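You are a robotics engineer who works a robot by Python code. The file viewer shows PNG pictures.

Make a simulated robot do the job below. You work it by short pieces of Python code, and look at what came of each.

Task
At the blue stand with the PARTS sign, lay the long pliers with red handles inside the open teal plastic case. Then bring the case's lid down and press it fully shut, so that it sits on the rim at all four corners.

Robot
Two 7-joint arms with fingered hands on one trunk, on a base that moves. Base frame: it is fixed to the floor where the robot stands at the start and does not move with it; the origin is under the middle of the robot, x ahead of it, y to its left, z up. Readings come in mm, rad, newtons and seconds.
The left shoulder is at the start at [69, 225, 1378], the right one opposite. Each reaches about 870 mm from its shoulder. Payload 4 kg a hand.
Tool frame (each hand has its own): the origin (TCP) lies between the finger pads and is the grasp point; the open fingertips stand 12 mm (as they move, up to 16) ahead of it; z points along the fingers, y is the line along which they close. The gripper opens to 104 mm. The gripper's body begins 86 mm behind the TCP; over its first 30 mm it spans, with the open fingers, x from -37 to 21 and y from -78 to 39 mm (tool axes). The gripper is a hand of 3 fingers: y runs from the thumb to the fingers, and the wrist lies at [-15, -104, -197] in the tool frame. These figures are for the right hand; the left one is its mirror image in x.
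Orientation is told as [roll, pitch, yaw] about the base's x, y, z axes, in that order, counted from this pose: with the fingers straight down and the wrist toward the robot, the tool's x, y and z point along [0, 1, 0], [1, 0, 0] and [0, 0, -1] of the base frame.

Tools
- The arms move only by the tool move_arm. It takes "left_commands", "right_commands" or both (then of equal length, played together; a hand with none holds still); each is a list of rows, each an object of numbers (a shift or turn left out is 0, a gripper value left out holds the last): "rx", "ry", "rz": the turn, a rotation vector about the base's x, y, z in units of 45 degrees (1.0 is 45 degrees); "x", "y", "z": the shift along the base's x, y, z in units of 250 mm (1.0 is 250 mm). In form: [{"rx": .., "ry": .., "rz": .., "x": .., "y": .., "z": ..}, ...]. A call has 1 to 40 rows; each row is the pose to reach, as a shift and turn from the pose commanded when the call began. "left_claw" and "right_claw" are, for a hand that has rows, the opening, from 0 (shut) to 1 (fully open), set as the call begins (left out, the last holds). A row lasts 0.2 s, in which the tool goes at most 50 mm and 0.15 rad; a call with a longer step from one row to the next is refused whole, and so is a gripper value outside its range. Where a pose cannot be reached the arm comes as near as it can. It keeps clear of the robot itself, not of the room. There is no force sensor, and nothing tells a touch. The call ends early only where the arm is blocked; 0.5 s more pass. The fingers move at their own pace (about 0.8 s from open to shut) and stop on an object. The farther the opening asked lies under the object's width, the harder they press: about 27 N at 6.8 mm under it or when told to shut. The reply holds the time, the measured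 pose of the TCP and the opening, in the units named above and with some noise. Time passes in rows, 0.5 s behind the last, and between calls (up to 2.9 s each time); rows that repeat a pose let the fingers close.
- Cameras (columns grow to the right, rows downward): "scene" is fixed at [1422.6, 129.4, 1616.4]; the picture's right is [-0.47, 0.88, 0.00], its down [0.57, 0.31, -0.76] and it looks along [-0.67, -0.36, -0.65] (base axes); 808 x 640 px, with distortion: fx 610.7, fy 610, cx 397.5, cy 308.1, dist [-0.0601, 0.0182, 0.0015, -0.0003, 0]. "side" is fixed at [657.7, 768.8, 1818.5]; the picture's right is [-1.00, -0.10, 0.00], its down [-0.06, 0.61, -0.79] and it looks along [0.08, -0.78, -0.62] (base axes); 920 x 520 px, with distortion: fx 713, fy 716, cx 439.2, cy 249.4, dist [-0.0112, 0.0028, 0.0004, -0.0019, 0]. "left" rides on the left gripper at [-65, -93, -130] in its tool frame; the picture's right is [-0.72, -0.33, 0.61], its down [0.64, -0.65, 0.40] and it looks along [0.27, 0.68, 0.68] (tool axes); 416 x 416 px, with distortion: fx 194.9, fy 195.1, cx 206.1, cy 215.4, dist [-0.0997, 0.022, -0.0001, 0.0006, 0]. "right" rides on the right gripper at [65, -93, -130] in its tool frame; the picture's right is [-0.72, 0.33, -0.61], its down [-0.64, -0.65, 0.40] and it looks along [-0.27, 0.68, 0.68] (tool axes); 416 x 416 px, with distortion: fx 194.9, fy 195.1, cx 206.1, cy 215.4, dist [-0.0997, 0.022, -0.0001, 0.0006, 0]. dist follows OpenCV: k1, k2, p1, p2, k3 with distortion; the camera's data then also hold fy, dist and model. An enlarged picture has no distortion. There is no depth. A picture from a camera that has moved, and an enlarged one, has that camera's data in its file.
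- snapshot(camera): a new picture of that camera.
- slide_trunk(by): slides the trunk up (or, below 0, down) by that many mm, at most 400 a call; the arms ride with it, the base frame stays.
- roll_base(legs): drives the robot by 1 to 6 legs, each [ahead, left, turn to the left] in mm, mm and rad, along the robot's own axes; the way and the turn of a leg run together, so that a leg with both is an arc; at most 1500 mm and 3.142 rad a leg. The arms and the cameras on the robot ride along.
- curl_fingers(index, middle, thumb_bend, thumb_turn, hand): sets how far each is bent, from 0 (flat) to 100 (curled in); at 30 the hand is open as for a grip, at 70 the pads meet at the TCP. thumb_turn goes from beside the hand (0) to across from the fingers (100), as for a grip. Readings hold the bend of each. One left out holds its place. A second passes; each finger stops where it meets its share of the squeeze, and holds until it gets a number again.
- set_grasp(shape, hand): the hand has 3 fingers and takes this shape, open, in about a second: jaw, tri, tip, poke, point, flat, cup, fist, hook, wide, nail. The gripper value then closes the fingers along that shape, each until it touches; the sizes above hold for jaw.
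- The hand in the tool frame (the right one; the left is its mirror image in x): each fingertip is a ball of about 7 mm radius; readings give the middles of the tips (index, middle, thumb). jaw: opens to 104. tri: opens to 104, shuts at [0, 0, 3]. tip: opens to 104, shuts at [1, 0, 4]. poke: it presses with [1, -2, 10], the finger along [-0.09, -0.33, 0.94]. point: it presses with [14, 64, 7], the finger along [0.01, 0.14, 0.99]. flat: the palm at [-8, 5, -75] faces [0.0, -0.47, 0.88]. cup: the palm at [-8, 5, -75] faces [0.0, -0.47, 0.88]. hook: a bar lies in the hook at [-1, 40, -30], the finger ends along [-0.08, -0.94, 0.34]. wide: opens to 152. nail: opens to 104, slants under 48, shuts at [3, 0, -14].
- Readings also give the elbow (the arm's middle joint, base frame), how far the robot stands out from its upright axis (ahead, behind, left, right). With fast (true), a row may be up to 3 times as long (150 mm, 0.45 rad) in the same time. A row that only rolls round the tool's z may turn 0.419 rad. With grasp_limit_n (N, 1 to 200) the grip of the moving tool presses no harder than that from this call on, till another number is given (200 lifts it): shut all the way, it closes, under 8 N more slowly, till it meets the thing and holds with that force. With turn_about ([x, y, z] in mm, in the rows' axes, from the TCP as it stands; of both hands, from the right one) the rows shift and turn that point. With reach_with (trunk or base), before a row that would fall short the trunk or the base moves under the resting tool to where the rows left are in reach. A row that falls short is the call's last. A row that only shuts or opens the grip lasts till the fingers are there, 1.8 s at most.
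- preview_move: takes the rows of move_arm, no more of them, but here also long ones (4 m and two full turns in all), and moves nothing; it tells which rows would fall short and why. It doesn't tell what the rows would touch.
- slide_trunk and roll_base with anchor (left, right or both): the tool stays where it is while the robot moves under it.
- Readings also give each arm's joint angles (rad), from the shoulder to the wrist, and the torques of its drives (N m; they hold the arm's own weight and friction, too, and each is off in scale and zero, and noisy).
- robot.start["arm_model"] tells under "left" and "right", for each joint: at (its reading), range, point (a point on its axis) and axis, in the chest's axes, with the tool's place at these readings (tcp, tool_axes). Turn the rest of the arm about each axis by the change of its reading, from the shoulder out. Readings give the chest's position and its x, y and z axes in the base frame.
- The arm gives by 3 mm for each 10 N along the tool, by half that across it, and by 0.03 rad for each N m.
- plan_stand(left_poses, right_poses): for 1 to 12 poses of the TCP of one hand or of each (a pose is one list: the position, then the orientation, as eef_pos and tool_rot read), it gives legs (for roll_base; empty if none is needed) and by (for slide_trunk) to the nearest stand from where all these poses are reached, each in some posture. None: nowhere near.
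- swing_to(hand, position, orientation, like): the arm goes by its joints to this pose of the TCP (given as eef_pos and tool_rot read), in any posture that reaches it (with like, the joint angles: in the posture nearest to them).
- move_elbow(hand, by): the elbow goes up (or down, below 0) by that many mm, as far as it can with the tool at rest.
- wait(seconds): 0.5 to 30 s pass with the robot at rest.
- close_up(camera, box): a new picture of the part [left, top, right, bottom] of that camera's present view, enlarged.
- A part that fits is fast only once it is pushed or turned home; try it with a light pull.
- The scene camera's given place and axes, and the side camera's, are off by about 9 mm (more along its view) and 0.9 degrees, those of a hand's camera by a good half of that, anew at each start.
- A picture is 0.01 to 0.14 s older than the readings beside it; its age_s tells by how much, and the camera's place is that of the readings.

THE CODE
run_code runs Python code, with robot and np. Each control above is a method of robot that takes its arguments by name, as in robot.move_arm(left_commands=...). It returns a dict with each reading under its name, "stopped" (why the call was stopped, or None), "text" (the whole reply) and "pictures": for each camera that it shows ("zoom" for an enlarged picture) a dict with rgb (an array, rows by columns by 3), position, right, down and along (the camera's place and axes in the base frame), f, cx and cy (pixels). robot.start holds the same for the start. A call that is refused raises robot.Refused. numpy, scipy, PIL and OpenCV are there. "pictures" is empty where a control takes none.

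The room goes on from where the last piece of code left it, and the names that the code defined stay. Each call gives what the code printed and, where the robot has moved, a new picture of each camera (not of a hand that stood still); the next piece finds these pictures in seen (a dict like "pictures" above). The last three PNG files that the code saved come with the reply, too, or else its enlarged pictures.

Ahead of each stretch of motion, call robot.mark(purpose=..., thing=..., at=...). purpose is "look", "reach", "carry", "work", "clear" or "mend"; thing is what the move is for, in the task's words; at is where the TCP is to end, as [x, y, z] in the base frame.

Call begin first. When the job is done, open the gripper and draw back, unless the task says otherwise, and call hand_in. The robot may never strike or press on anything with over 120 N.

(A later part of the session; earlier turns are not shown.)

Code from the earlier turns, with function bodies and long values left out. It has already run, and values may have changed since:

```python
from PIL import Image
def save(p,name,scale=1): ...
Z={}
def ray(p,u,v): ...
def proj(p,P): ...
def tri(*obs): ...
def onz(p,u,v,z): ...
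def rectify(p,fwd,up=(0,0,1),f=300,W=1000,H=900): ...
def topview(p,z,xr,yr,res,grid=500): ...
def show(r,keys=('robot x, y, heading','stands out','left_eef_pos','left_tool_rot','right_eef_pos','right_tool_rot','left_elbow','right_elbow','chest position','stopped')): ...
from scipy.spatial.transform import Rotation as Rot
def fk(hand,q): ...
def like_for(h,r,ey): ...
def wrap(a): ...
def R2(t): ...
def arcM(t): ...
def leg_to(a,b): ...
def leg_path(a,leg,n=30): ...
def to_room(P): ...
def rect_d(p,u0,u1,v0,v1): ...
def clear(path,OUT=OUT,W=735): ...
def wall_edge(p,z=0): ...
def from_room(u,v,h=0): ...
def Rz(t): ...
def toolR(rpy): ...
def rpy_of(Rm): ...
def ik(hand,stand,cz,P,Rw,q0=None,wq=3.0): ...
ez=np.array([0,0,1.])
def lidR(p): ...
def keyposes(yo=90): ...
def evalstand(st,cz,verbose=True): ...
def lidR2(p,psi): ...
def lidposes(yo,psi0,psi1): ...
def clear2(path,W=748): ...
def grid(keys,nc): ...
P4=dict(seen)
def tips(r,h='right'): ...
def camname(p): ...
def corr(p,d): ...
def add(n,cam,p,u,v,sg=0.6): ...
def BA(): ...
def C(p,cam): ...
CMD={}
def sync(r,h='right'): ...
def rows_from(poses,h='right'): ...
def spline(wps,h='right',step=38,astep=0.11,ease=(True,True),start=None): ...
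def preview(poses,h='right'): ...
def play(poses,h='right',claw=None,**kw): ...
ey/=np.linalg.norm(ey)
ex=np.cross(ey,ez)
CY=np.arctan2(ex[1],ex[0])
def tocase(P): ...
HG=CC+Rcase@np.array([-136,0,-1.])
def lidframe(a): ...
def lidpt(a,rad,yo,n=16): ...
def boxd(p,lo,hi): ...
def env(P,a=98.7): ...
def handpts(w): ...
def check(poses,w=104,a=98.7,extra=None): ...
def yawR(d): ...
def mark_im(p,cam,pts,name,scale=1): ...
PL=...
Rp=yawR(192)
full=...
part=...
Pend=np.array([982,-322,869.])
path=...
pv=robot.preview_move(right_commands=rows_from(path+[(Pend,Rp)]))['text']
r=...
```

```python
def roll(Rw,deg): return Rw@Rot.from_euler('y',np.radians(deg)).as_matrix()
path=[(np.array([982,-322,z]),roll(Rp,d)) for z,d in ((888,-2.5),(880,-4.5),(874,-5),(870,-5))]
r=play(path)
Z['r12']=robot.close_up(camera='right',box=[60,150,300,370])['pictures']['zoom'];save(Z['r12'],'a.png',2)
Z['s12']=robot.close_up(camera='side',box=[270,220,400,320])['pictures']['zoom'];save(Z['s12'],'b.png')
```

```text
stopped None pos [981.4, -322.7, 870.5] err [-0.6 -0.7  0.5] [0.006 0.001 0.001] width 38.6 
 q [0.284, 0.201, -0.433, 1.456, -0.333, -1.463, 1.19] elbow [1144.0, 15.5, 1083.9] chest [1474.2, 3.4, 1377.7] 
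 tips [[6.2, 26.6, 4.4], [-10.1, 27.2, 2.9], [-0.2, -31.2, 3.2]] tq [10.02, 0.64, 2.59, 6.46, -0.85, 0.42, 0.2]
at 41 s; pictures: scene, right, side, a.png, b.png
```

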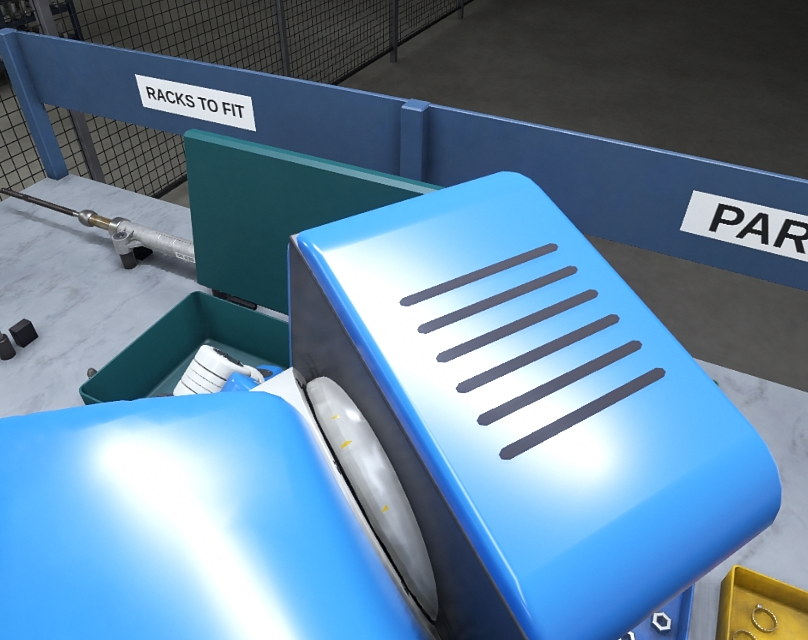

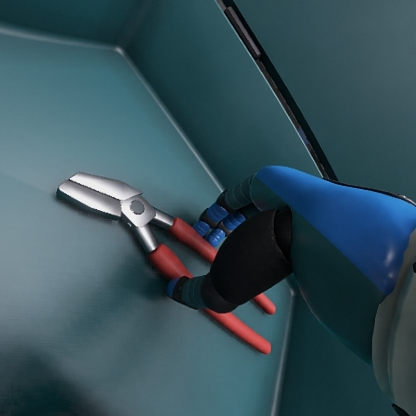

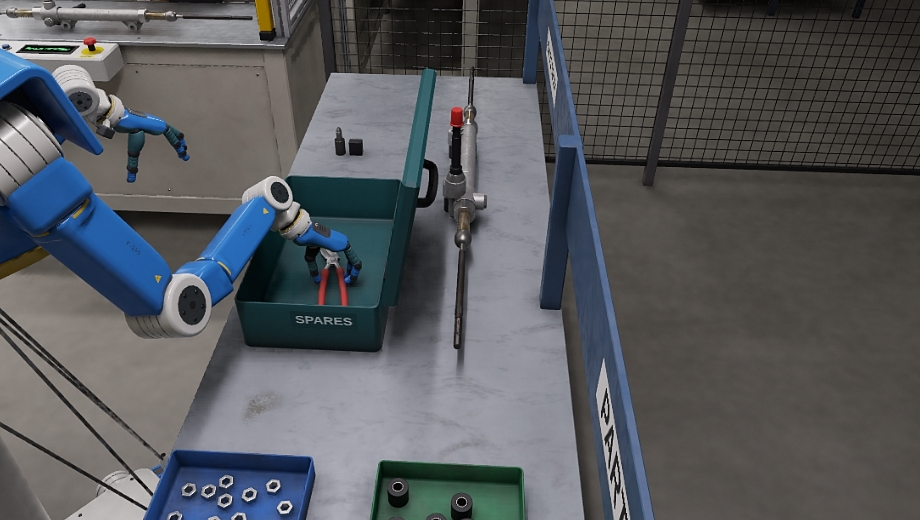

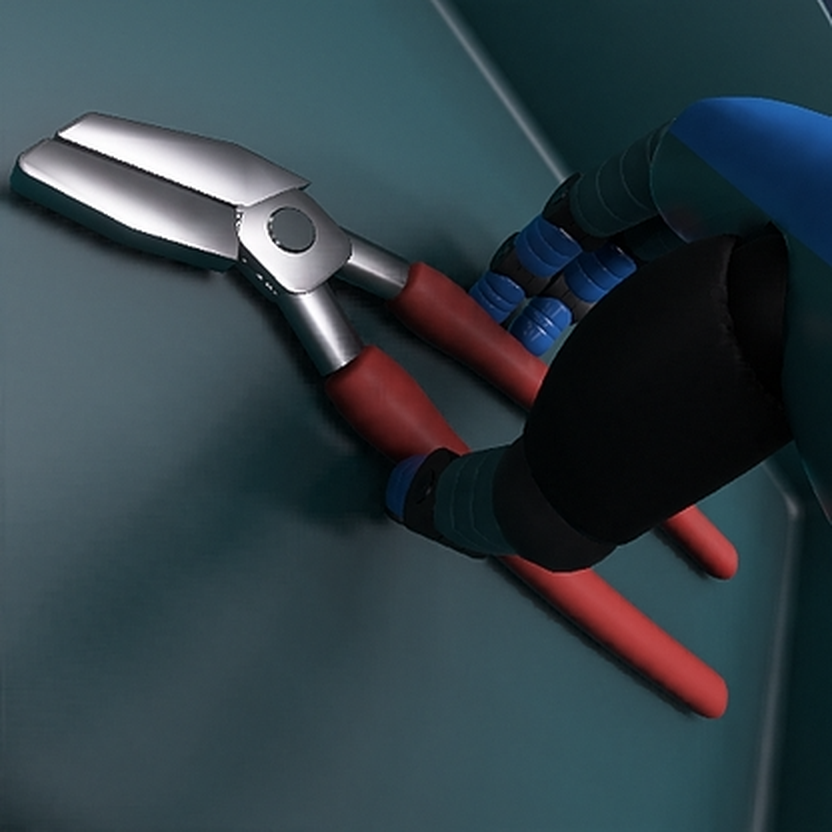

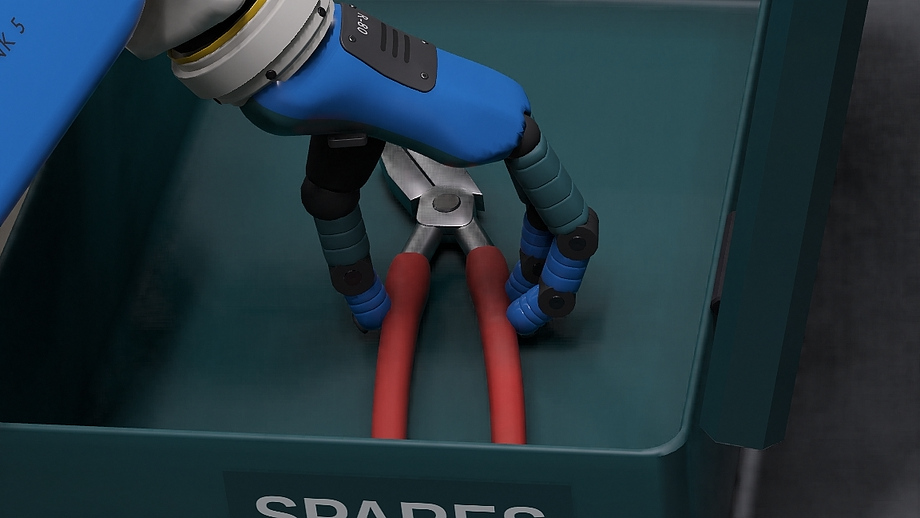

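```python
def lidR(p): return Rot.from_rotvec(ey*np.radians(p)).as_matrix()@toolR([0,0,np.pi+CY])
S2=[1630,-330,np.radians(207-360)]
a=np.array(r['robot x, y, heading']);lg=leg_to(a,S2);print(a,lg,clear2(leg_path(a,lg)))
Rup=Rz(-lg[2])@lidR(12)
up=spline([([982,-322,905],roll(Rp,-3)),([978,-312,1000],Rz(np.radians(17))@lidR(4)),([960,-280,1120],Rup)],step=40)
check(up,w=76);pv=robot.preview_move(right_commands=rows_from(up))['text'];print(pv)
if 'every row is in reach' in pv:
    robot.mark(purpose="clear",thing="long pliers with red handles",at=[960,-280,1120])
    r=play([CMD['right']],claw=0.72)
    r=play(up)
```

```text
[1478.7      4.8     -2.206] [102.08518442224376, 356.3890912083161, -0.4643537555513242] {'Lhand': (1915, 382, 'lid'), 'Rhand': (1721, 172, 'lid'), 'Lelb': (1684, 726, 'lid'), 'Relb': (1364, 351, 'lid'), 'wFL': (1774, 271, 'legM'), 'wFR': (1507, 47, 'legM'), 'wRL': (1370, 655, 'legM'), 'wRR': (1103, 427, 'legF'), 'body': (1261, 54, 'bench')}
{'lid': (63.7, 1, 6), 'handle': (105.1, 5, 5), 'wall': (29.8, 0, 16), 'green': (439.1, 0, 5), 'blue': (404.0, 0, 15), 'rod': (195.2, 0, 6), 'top': (19.6, 0, 0)}
every row is in reach
right fingertips at the last pose, as now bent (base frame): [[939.0, -298.0, 1121.0], [930.0, -284.0, 1122.0], [986.0, -265.0, 1110.0]]
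stopped None pos [981.6, -322.9, 870.5] err [-0.4 -0.9  0.5] [0.006 0.001 0.001] width 77.1 
 q [0.286, 0.199, -0.433, 1.454, -0.335, -1.461, 1.192] elbow [1144.0, 15.5, 1083.9] chest [1474.6, 3.6, 1377.7] 
 tips [[6.0, 44.6, 4.7], [-10.6, 44.9, 4.6], [0.5, -46.1, 2.0]] tq [9.39, 0.75, 2.44, 5.26, -0.54, 0.3, 0.08]
stopped None pos [959.9, -280.7, 1119.1] err [-0.1 -0.7 -0.9] [0.006 0.003 0.004] width 77.8 
 q [0.274, 0.459, -0.258, 2.225, -0.091, -1.747, 0.789] elbow [1078.4, 66.2, 1108.6] chest [1473.6, 4.3, 1376.8] 
 tips [[5.5, 43.8, 4.3], [-10.6, 44.9, 4.6], [0.5, -46.1, 2.0]] tq [7.98, 3.95, 4.25, 4.11, -0.41, 0.86, 0.05]
at 46 s; pictures: scene, right, side
```

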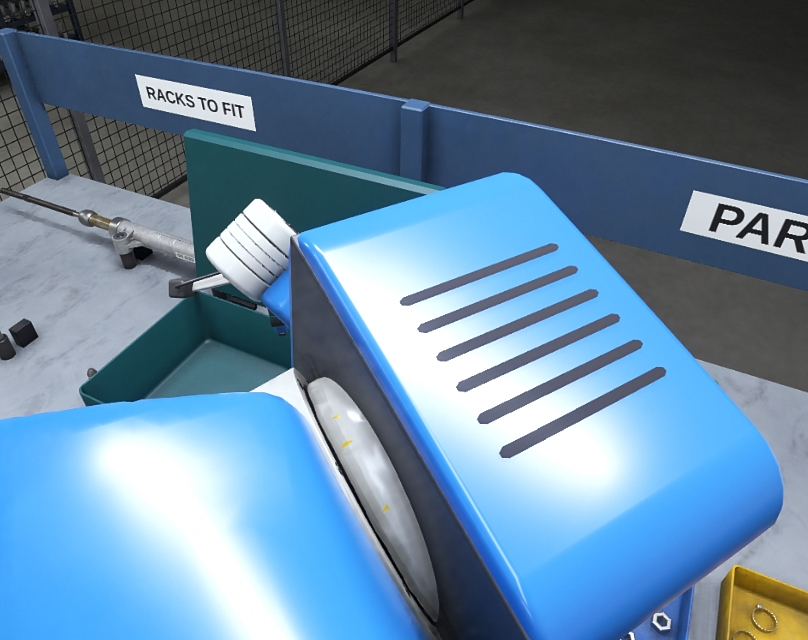

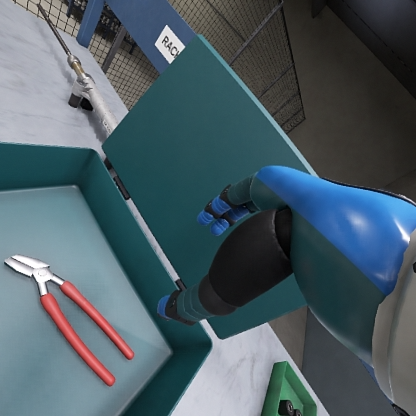

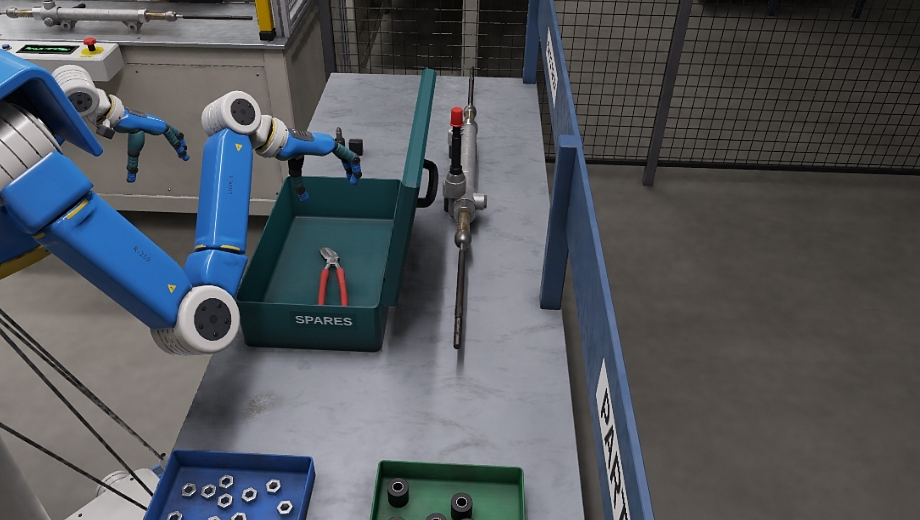

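```python
S2=[1645,-325,np.radians(207-360)]
a=np.array(r['robot x, y, heading']);lg=leg_to(a,S2);bp=leg_path(a,lg);print(lg,clear2(bp))
ps=[]
for b in bp:
    Rd=Rz(b[2]-a[2]);ps.append((np.r_[b[:2],0]+Rd@(CMD['right'][0]-np.r_[a[:2],0]),Rd@CMD['right'][1]))
check(ps,w=78);print(ps[-1][0])
robot.mark(purpose="reach",thing="lid of the teal plastic case",at=[float(x) for x in lidpt(98.7,242,50).round()])
r=robot.roll_base(legs=[lg]);show(r)
```

```text
[87.27882633314744, 362.3315472691654, -0.4643537555513242] {'Lhand': (1915, 396, 'lid'), 'Rhand': (1721, 172, 'lid'), 'Lelb': (1684, 726, 'lid'), 'Relb': (1364, 351, 'lid'), 'wFL': (1774, 271, 'legM'), 'wFR': (1507, 55, 'legM'), 'wRL': (1370, 655, 'legM'), 'wRR': (1103, 427, 'legF'), 'body': (1261, 54, 'bench')}
{'lid': (77.5, 0, 4), 'handle': (105.5, 0, 4), 'wall': (135.5, 29, 8), 'green': (456.1, 0, 8), 'blue': (427.5, 0, 8), 'rod': (271.9, 0, 4), 'top': (247.5, 0, 8)}
[1053.67825732 -347.34561781 1120.        ]
robot x, y, heading [1642.4, -331.5, -2.662]
stands out [595.0, 341.0, 336.0, 425.0]
left_eef_pos [1341.0, -645.6, 1055.6]
left_tool_rot [-0.001, 0.001, -2.665]
right_eef_pos [1053.6, -355.5, 1120.0]
right_tool_rot [-0.007, -0.207, -3.093]
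left_elbow [1697.0, -602.3, 1061.9]
right_elbow [1313.8, -97.3, 1106.0]
chest position [1641.7, -328.9, 1377.7]
stopped None
at 48 s; pictures: scene, right, left, side
```

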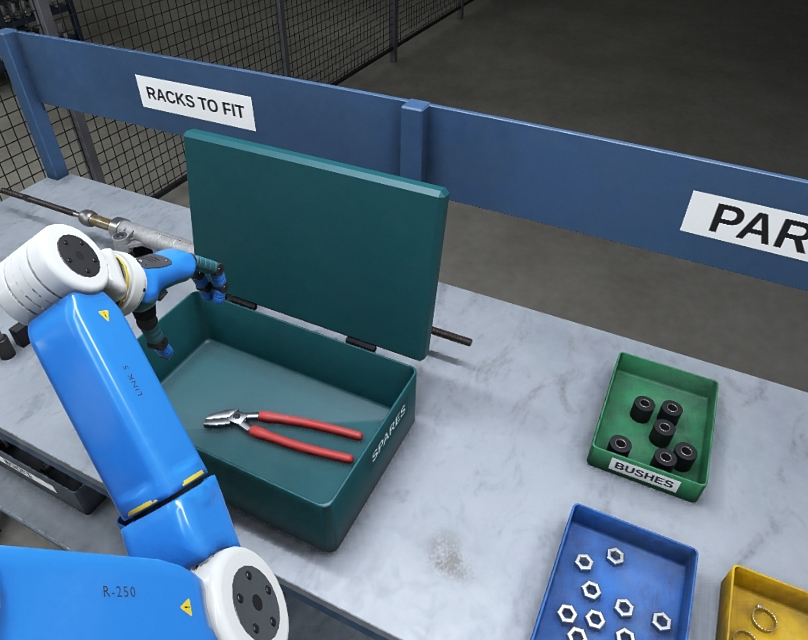

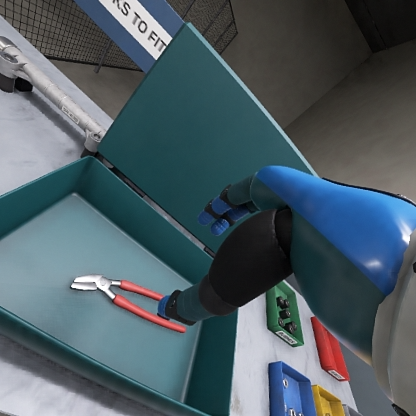

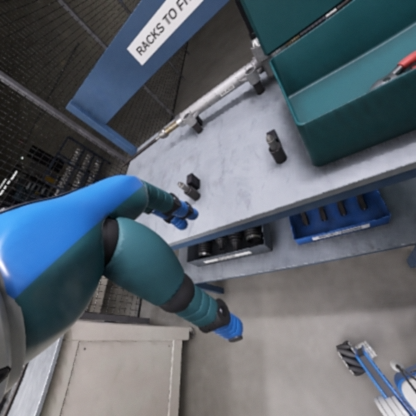

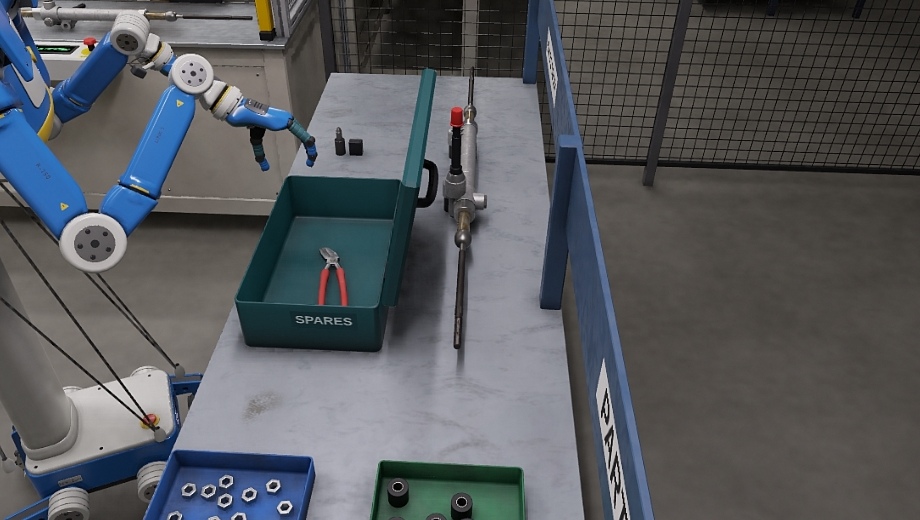

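```python
sync(r)
YO=45;UG=242
def pa(a): return 5+(98.7-a)/93.2*53
app=spline([([930,-322,1222],lidR(9)),([845,-303,1262],lidR(6)),(lidpt(98.7,296,YO)+[4,0,0],lidR(5)),(lidpt(98.7,272,YO),lidR(5))],step=38)
ins=[(lidpt(98.7,u,YO),lidR(5)) for u in (258,247,UG)]
As=np.linspace(95,5.5,16)
arc=[(lidpt(a,UG,YO),lidR(pa(a))) for a in As]
check(app+ins,w=78)
for a in (98.7,80,60,40,20,5.5): print(a,end=' ');check([(lidpt(a,UG,YO),lidR(pa(a)))],w=40,a=a)
out=[(lidpt(5.5,UG,YO)+ex*d,lidR(58)) for d in (15,35)]
prs=[(lidpt(0,265,30,70),lidR(40)),(lidpt(0,225,0,70),lidR(15)),(lidpt(0,225,0,30),lidR(5))]
preview(app+ins+arc+out+prs)
```

```text
{'lid': (20.7, 10, 8), 'handle': (87.4, 13, 8), 'wall': (147.6, 0, 8), 'green': (500.4, 13, 4), 'blue': (513.5, 13, 8), 'rod': (271.0, 13, 4), 'top': (258.1, 0, 8)}
98.7 {'lid': (2.3, 0, 8), 'handle': (81.7, 0, 8), 'wall': (222.7, 0, 8), 'green': (498.8, 0, 4), 'blue': (517.5, 0, 8), 'rod': (272.3, 0, 4), 'top': (333.7, 0, 8)}
80 {'lid': (3.5, 0, 8), 'handle': (80.7, 0, 0), 'wall': (223.5, 0, 8), 'green': (503.3, 0, 4), 'blue': (509.1, 0, 8), 'rod': (305.2, 0, 4), 'top': (333.2, 0, 8)}
60 {'lid': (3.7, 0, 4), 'handle': (76.6, 0, 0), 'wall': (224.1, 0, 8), 'green': (502.3, 0, 4), 'blue': (490.7, 0, 8), 'rod': (332.7, 0, 4), 'top': (305.0, 0, 8)}
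40 {'lid': (2.4, 0, 4), 'handle': (72.7, 0, 0), 'wall': (152.6, 0, 8), 'green': (497.3, 0, 4), 'blue': (461.4, 0, 8), 'rod': (350.8, 0, 4), 'top': (251.2, 0, 8)}
20 {'lid': (0.6, 0, 0), 'handle': (69.0, 0, 4), 'wall': (68.6, 0, 8), 'green': (488.6, 0, 4), 'blue': (414.9, 0, 15), 'rod': (358.6, 0, 4), 'top': (177.9, 0, 8)}
5.5 {'lid': (-1.1, 0, 0), 'handle': (66.5, 0, 4), 'wall': (7.9, 0, 8), 'green': (480.4, 0, 4), 'blue': (388.0, 0, 14), 'rod': (357.7, 0, 4), 'top': (109.6, 0, 15)}
every row is in reach
right fingertips at the last pose, as now bent (base frame): [[1037.0, -346.0, 992.0], [1036.0, -329.0, 992.0], [1127.0, -336.0, 985.0]]
at 48 s; pictures: scene, side
```

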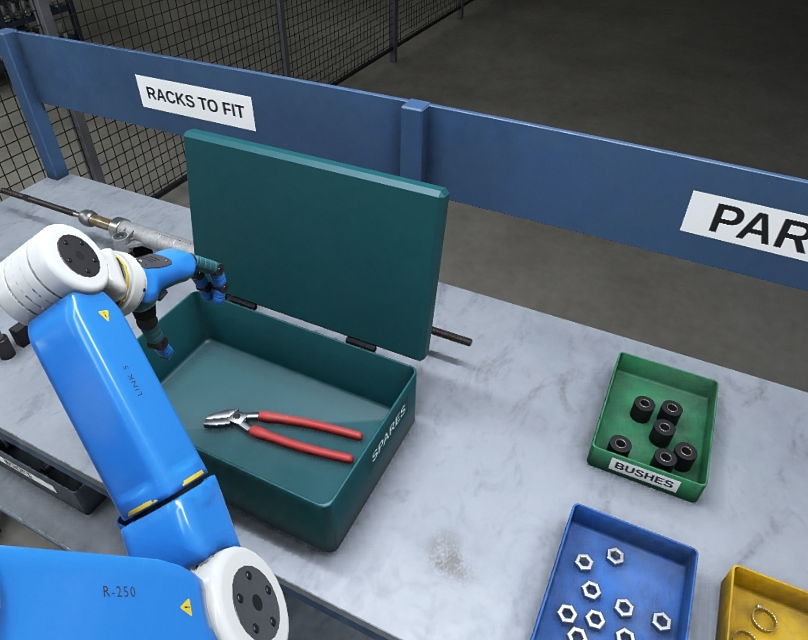

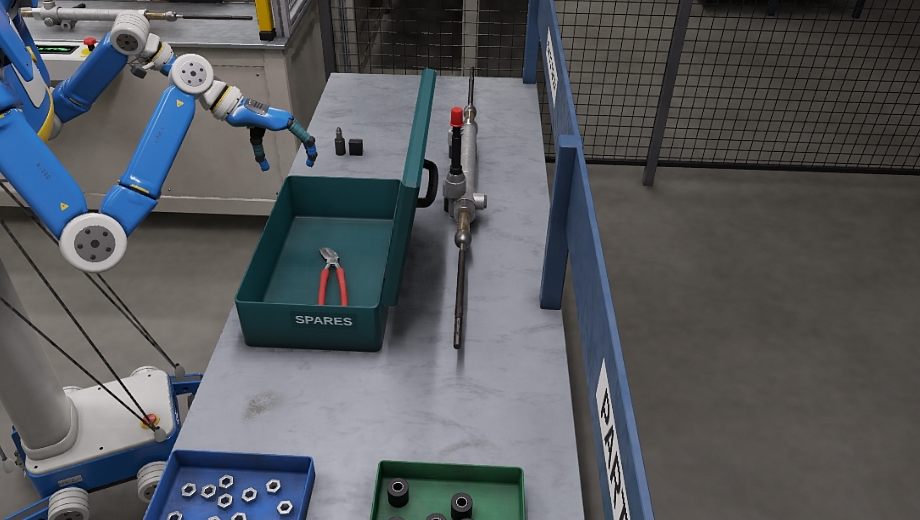

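```python
path=spline([([930,-322,1222],lidR(9)),([845,-303,1263],lidR(6)),(lidpt(98.7,294,YO)+[5,0,0],lidR(5)),(lidpt(98.7,268,YO),lidR(5)),(lidpt(98.7,UG,YO),lidR(5))],step=36)
check(path,w=78)
robot.mark(purpose="reach",thing="lid of the teal plastic case",at=[float(x) for x in lidpt(98.7,UG,YO).round()])
r=play(path)
def lidcoords(P,a):
    u,nn=lidframe(a);P=np.atleast_2d(P)-HG;return np.c_[P@u,P@ey,P@nn].round(1)
T=tips(r);print(lidcoords(T,98.7))
Z['s13']=robot.close_up(camera='side',box=[340,60,480,190])['pictures']['zoom'];mark_im(Z['s13'],'side',T,'a.png')
Z['c13']=robot.close_up(camera='scene',box=[240,80,420,230])['pictures']['zoom'];mark_im(Z['c13'],'scene',T,'b.png')
```

```text
{'lid': (20.0, 10, 8), 'handle': (87.4, 11, 8), 'wall': (147.3, 0, 8), 'green': (500.4, 11, 4), 'blue': (513.5, 11, 8), 'rod': (271.0, 11, 4), 'top': (257.9, 0, 8)}
stopped None pos [801.7, -304.2, 1198.6] err [-0.   0.9 -0.5] [-0.004  0.005  0.003] width 77.8 
 q [0.841, 0.592, 0.028, 1.269, 0.234, -1.464, 0.414] elbow [1179.0, -153.8, 1235.9] chest [1639.5, -326.2, 1376.7] 
 tips [[5.5, 43.8, 4.3], [-10.6, 44.9, 4.6], [0.5, -46.1, 2.0]] tq [14.49, 6.75, 3.52, 4.91, -0.27, 0.76, 0.13]
[[248.   40.2  59.6]
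 [247.9  56.3  60.8]
 [228.5  45.5 -28.2]]
at 52 s; pictures: scene, right, side, a.png, b.png
```

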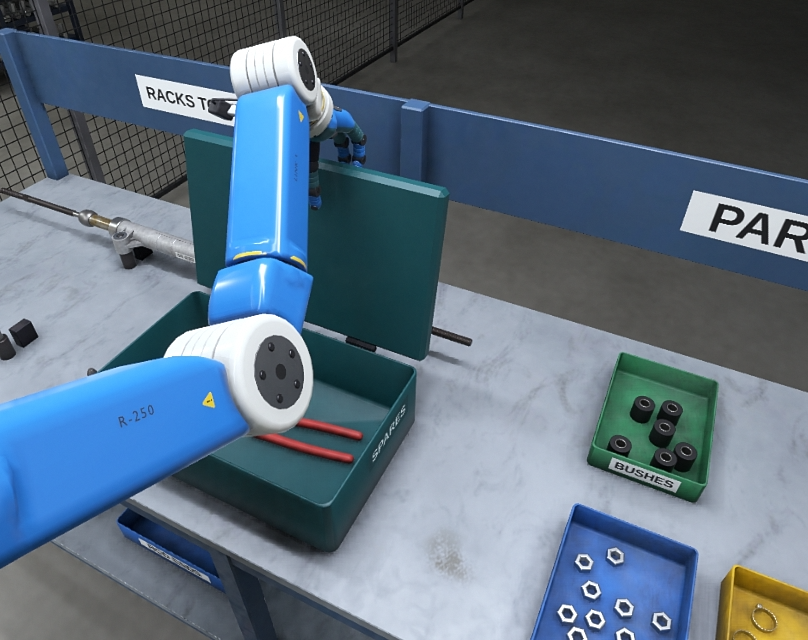

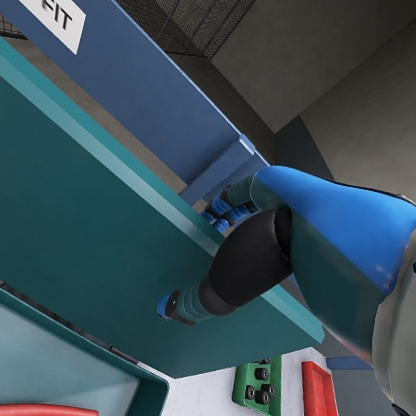

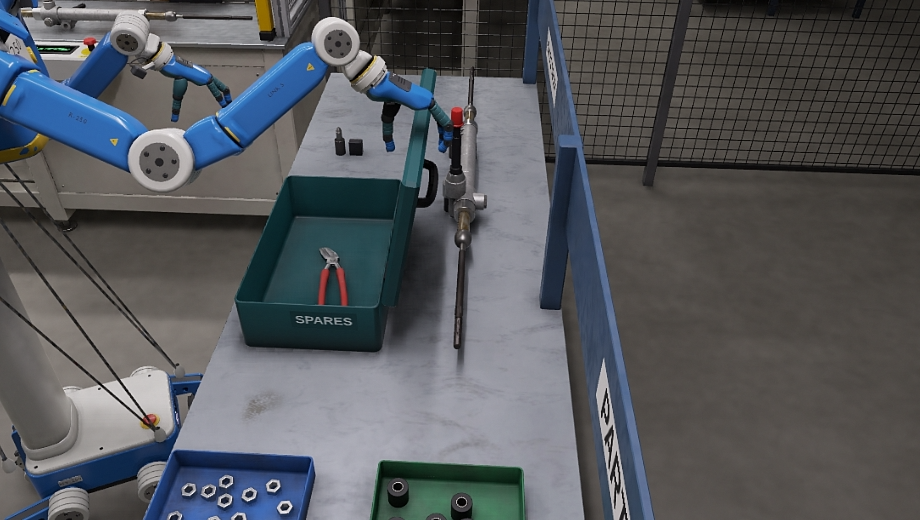

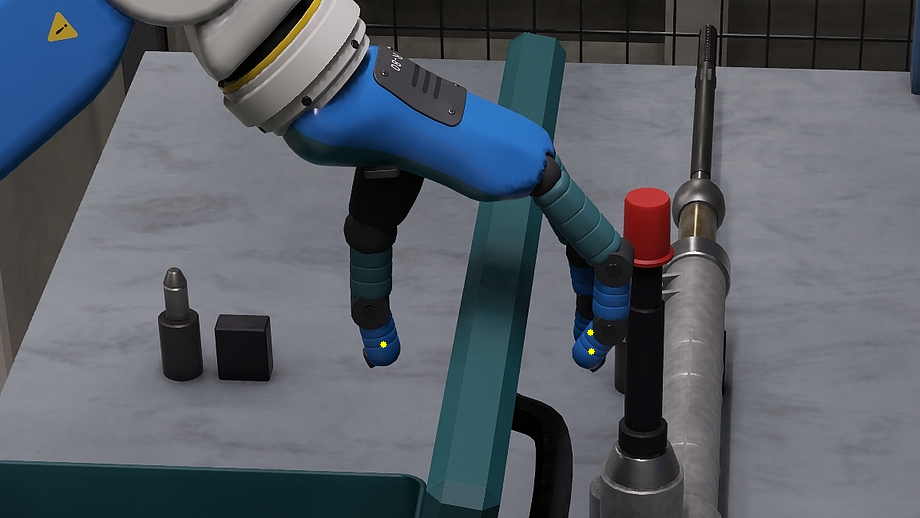

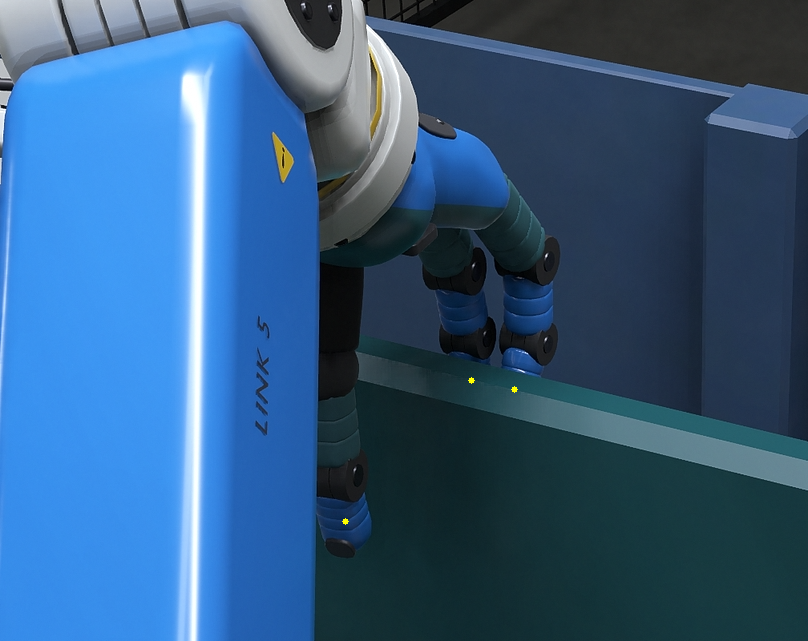

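```python
As=[98.7,97.5,94.5,90.5,86,81,76,71,66,62,60]
arc=[(lidpt(a,UG,YO),lidR(pa(a))) for a in As]
robot.mark(purpose="work",thing="lid of the teal plastic case",at=[float(x) for x in lidpt(6,UG,YO).round()])
r=play(arc,claw=0.385)
T=tips(r);print(lidcoords(T,60))
def lidwire(a):
    V=[]
    for yo in (-205,205):
        V+=[lidpt(a,270,yo,8),lidpt(a,270,yo,24),lidpt(a,264,yo,2),lidpt(a,264,yo,30)]
    return np.array(V)
Z['s14']=robot.close_up(camera='side',box=[230,50,450,240])['pictures']['zoom'];mark_im(Z['s14'],'side',np.vstack([T,lidwire(60)]),'a.png')
```

```text
stopped None pos [961.8, -298.4, 1180.0] err [0.6 0.3 0.2] [-0.003 -0.003  0.003] width 39.3 
 q [0.258, 0.538, -0.044, 2.159, -0.08, -1.447, 0.677] elbow [1306.0, -71.5, 1118.6] chest [1640.7, -324.9, 1378.6] 
 tips [[6.2, 26.6, 4.6], [-10.4, 27.1, 3.8], [-0.1, -28.0, 3.6]] tq [9.35, 5.78, 4.91, 3.57, -0.57, 1.26, 0.11]
[[236.4  39.1  41.8]
 [237.1  55.7  42.4]
 [240.4  45.4 -12.6]]
at 56 s; pictures: scene, right, side, a.png
```

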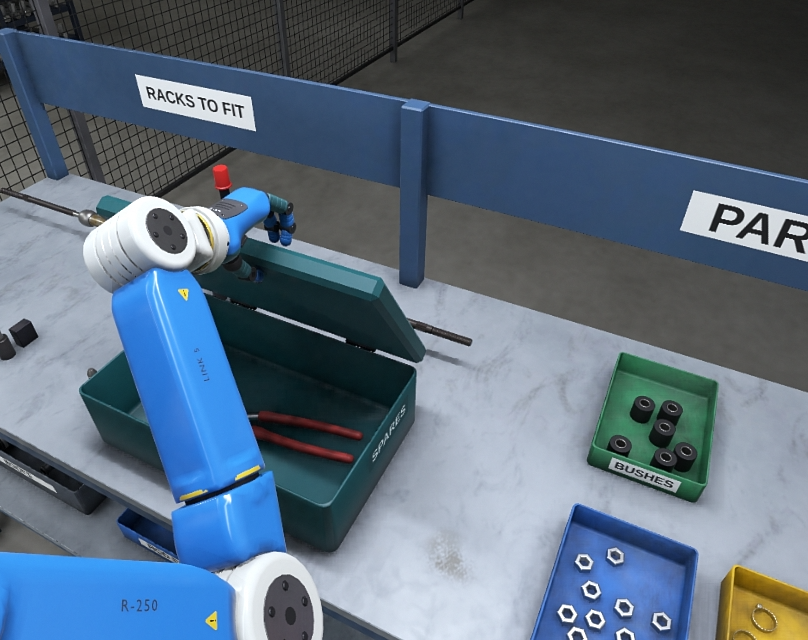

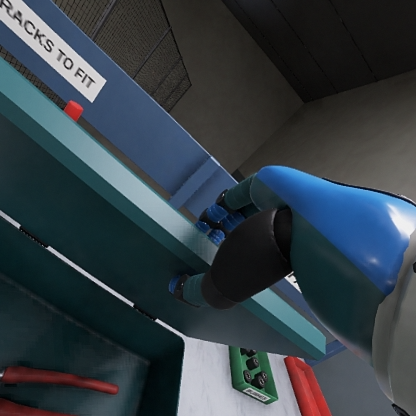

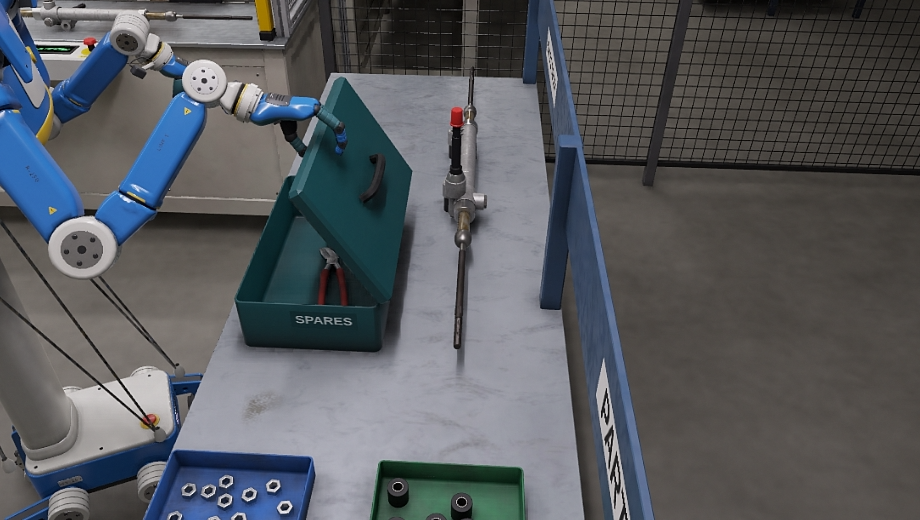

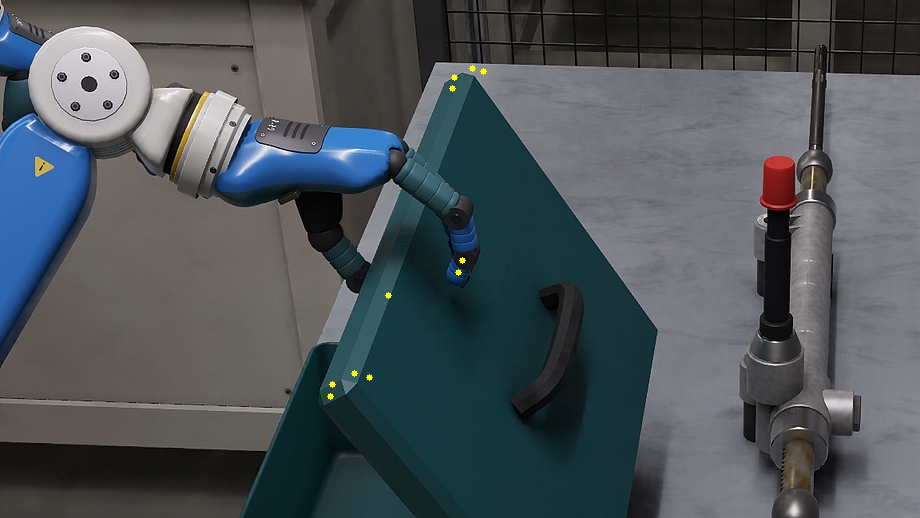

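```python
As=[58,54,49,43.5,38,32.5,27,22,17,13,10,8,7]
arc=[(lidpt(a,UG,YO),lidR(min(pa(a),58))) for a in As]
r=play(arc)
T=tips(r);print(lidcoords(T,7),tocase(T).round(1))
Z['s15']=robot.close_up(camera='side',box=[200,170,400,350])['pictures']['zoom'];mark_im(Z['s15'],'side',np.vstack([T,lidwire(5.5)]),'a.png')
Z['r15']=robot.close_up(camera='right',box=[110,190,270,350])['pictures']['zoom'];mark_im(Z['r15'],'right',T,'b.png',2)
Z['c15']=robot.close_up(camera='scene',box=[130,380,380,570])['pictures']['zoom'];mark_im(Z['c15'],'scene',np.vstack([T,lidwire(5.5)]),'c.png')
```

```text
stopped None pos [1091.8, -293.3, 1006.8] err [-0.4  0.2 -0.8] [-0.006  0.001  0.002] width 39.9 
 q [-0.37, 0.349, -0.417, 1.957, -1.58, -0.843, 1.763] elbow [1521.1, -30.1, 1084.7] chest [1641.0, -324.8, 1378.7] 
 tips [[6.2, 26.6, 4.6], [-10.4, 27.1, 3.8], [-0.1, -29.1, 3.1]] tq [2.73, 2.54, 2.76, 6.51, -0.84, -0.2, 0.07]
[[225.8  39.1  37.2]
 [226.3  55.7  37.9]
 [251.4  45.2 -12.3]] [[ 83.6  39.1  63.5]
 [ 84.   55.7  64.2]
 [115.   45.2  17.4]]
at 59 s; pictures: scene, right, side, a.png, b.png, c.png
```

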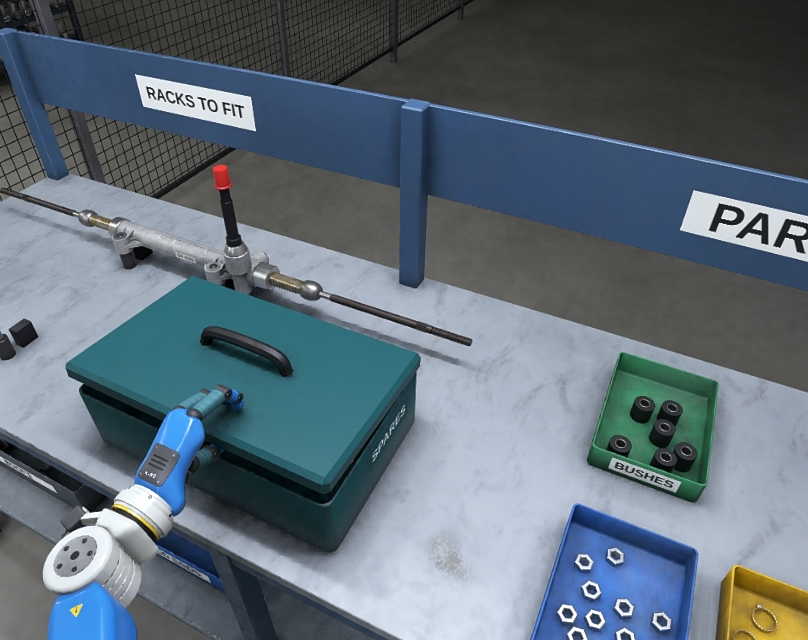

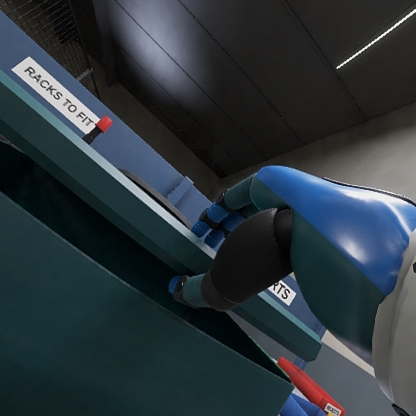

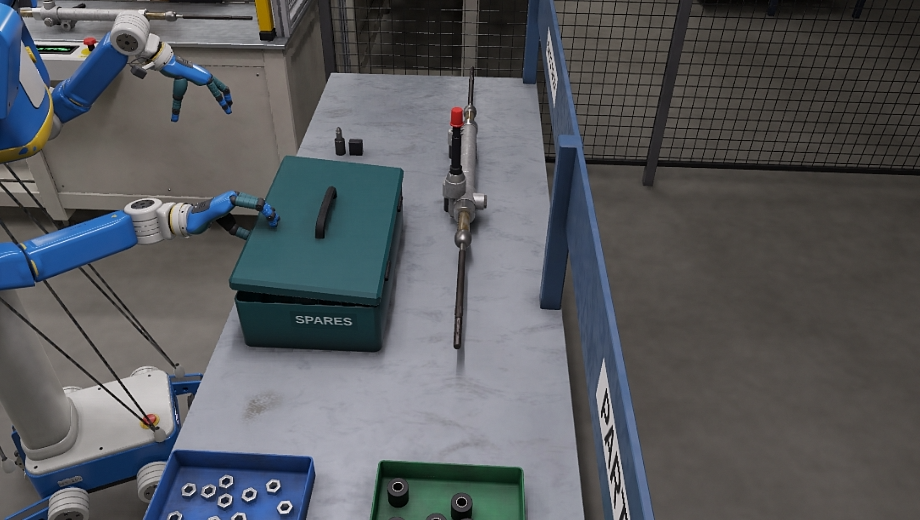

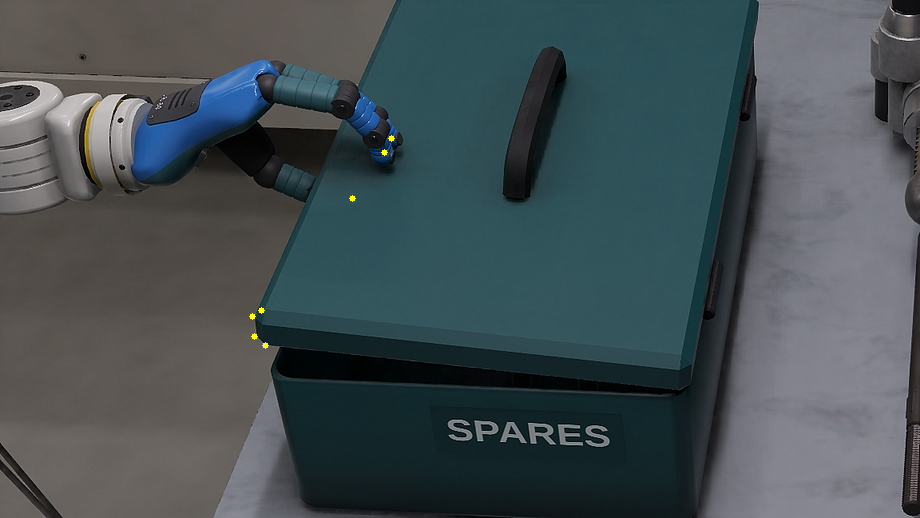

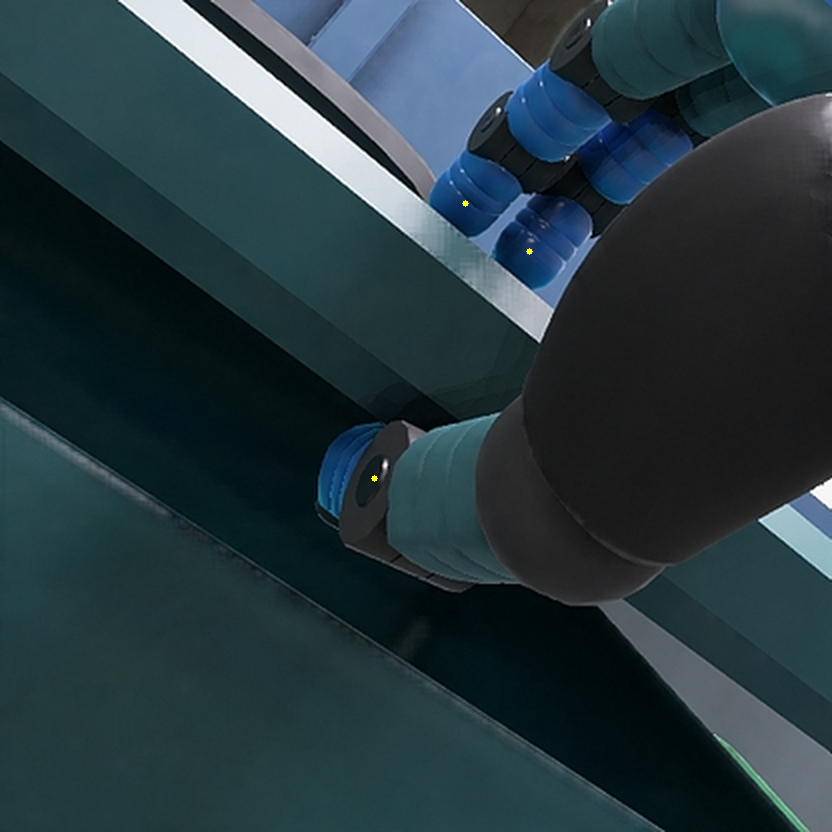

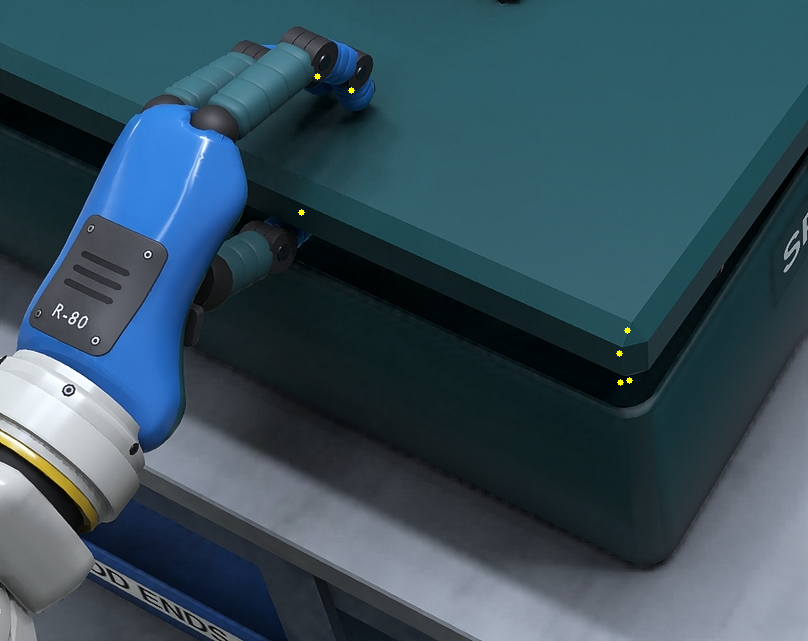

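```python
P,Rw=CMD['right']
path=[(P+ex*d+ez*z,Rw) for d,z in ((5,-2),(11,-4),(16,-5),(21,-6),(27,-7),(34,-7))]
robot.mark(purpose="work",thing="lid of the teal plastic case",at=[float(x) for x in path[-1][0].round()])
r=play(path)
T=tips(r);print(tocase(T).round(1))
Z['s16']=robot.close_up(camera='side',box=[220,260,400,350])['pictures']['zoom'];mark_im(Z['s16'],'side',lidwire(0),'a.png')
Z['r16']=robot.close_up(camera='right',box=[110,190,270,350])['pictures']['zoom'];mark_im(Z['r16'],'right',T,'b.png',2)
Z['c16']=robot.close_up(camera='scene',box=[280,460,400,560])['pictures']['zoom'];mark_im(Z['c16'],'scene',lidwire(0),'c.png')
```

```text
stopped None pos [1126.5, -292.3, 999.6] err [ 0.3 -0.1 -1. ] [-0.005 -0.002  0.003] width 39.6 
 q [-0.438, 0.349, -0.473, 1.983, -1.656, -0.887, 1.805] elbow [1544.2, -21.7, 1095.7] chest [1642.1, -325.8, 1377.6] 
 tips [[6.2, 26.6, 4.6], [-10.4, 27.1, 3.8], [0.2, -27.2, 3.5]] tq [0.39, 1.44, 1.24, 5.81, -0.64, -0.21, 0.07]
[[118.3  38.7  56.2]
 [118.6  55.3  57. ]
 [148.4  44.6  11.6]]
at 61 s; pictures: scene, right, side, a.png, b.png, c.png
```

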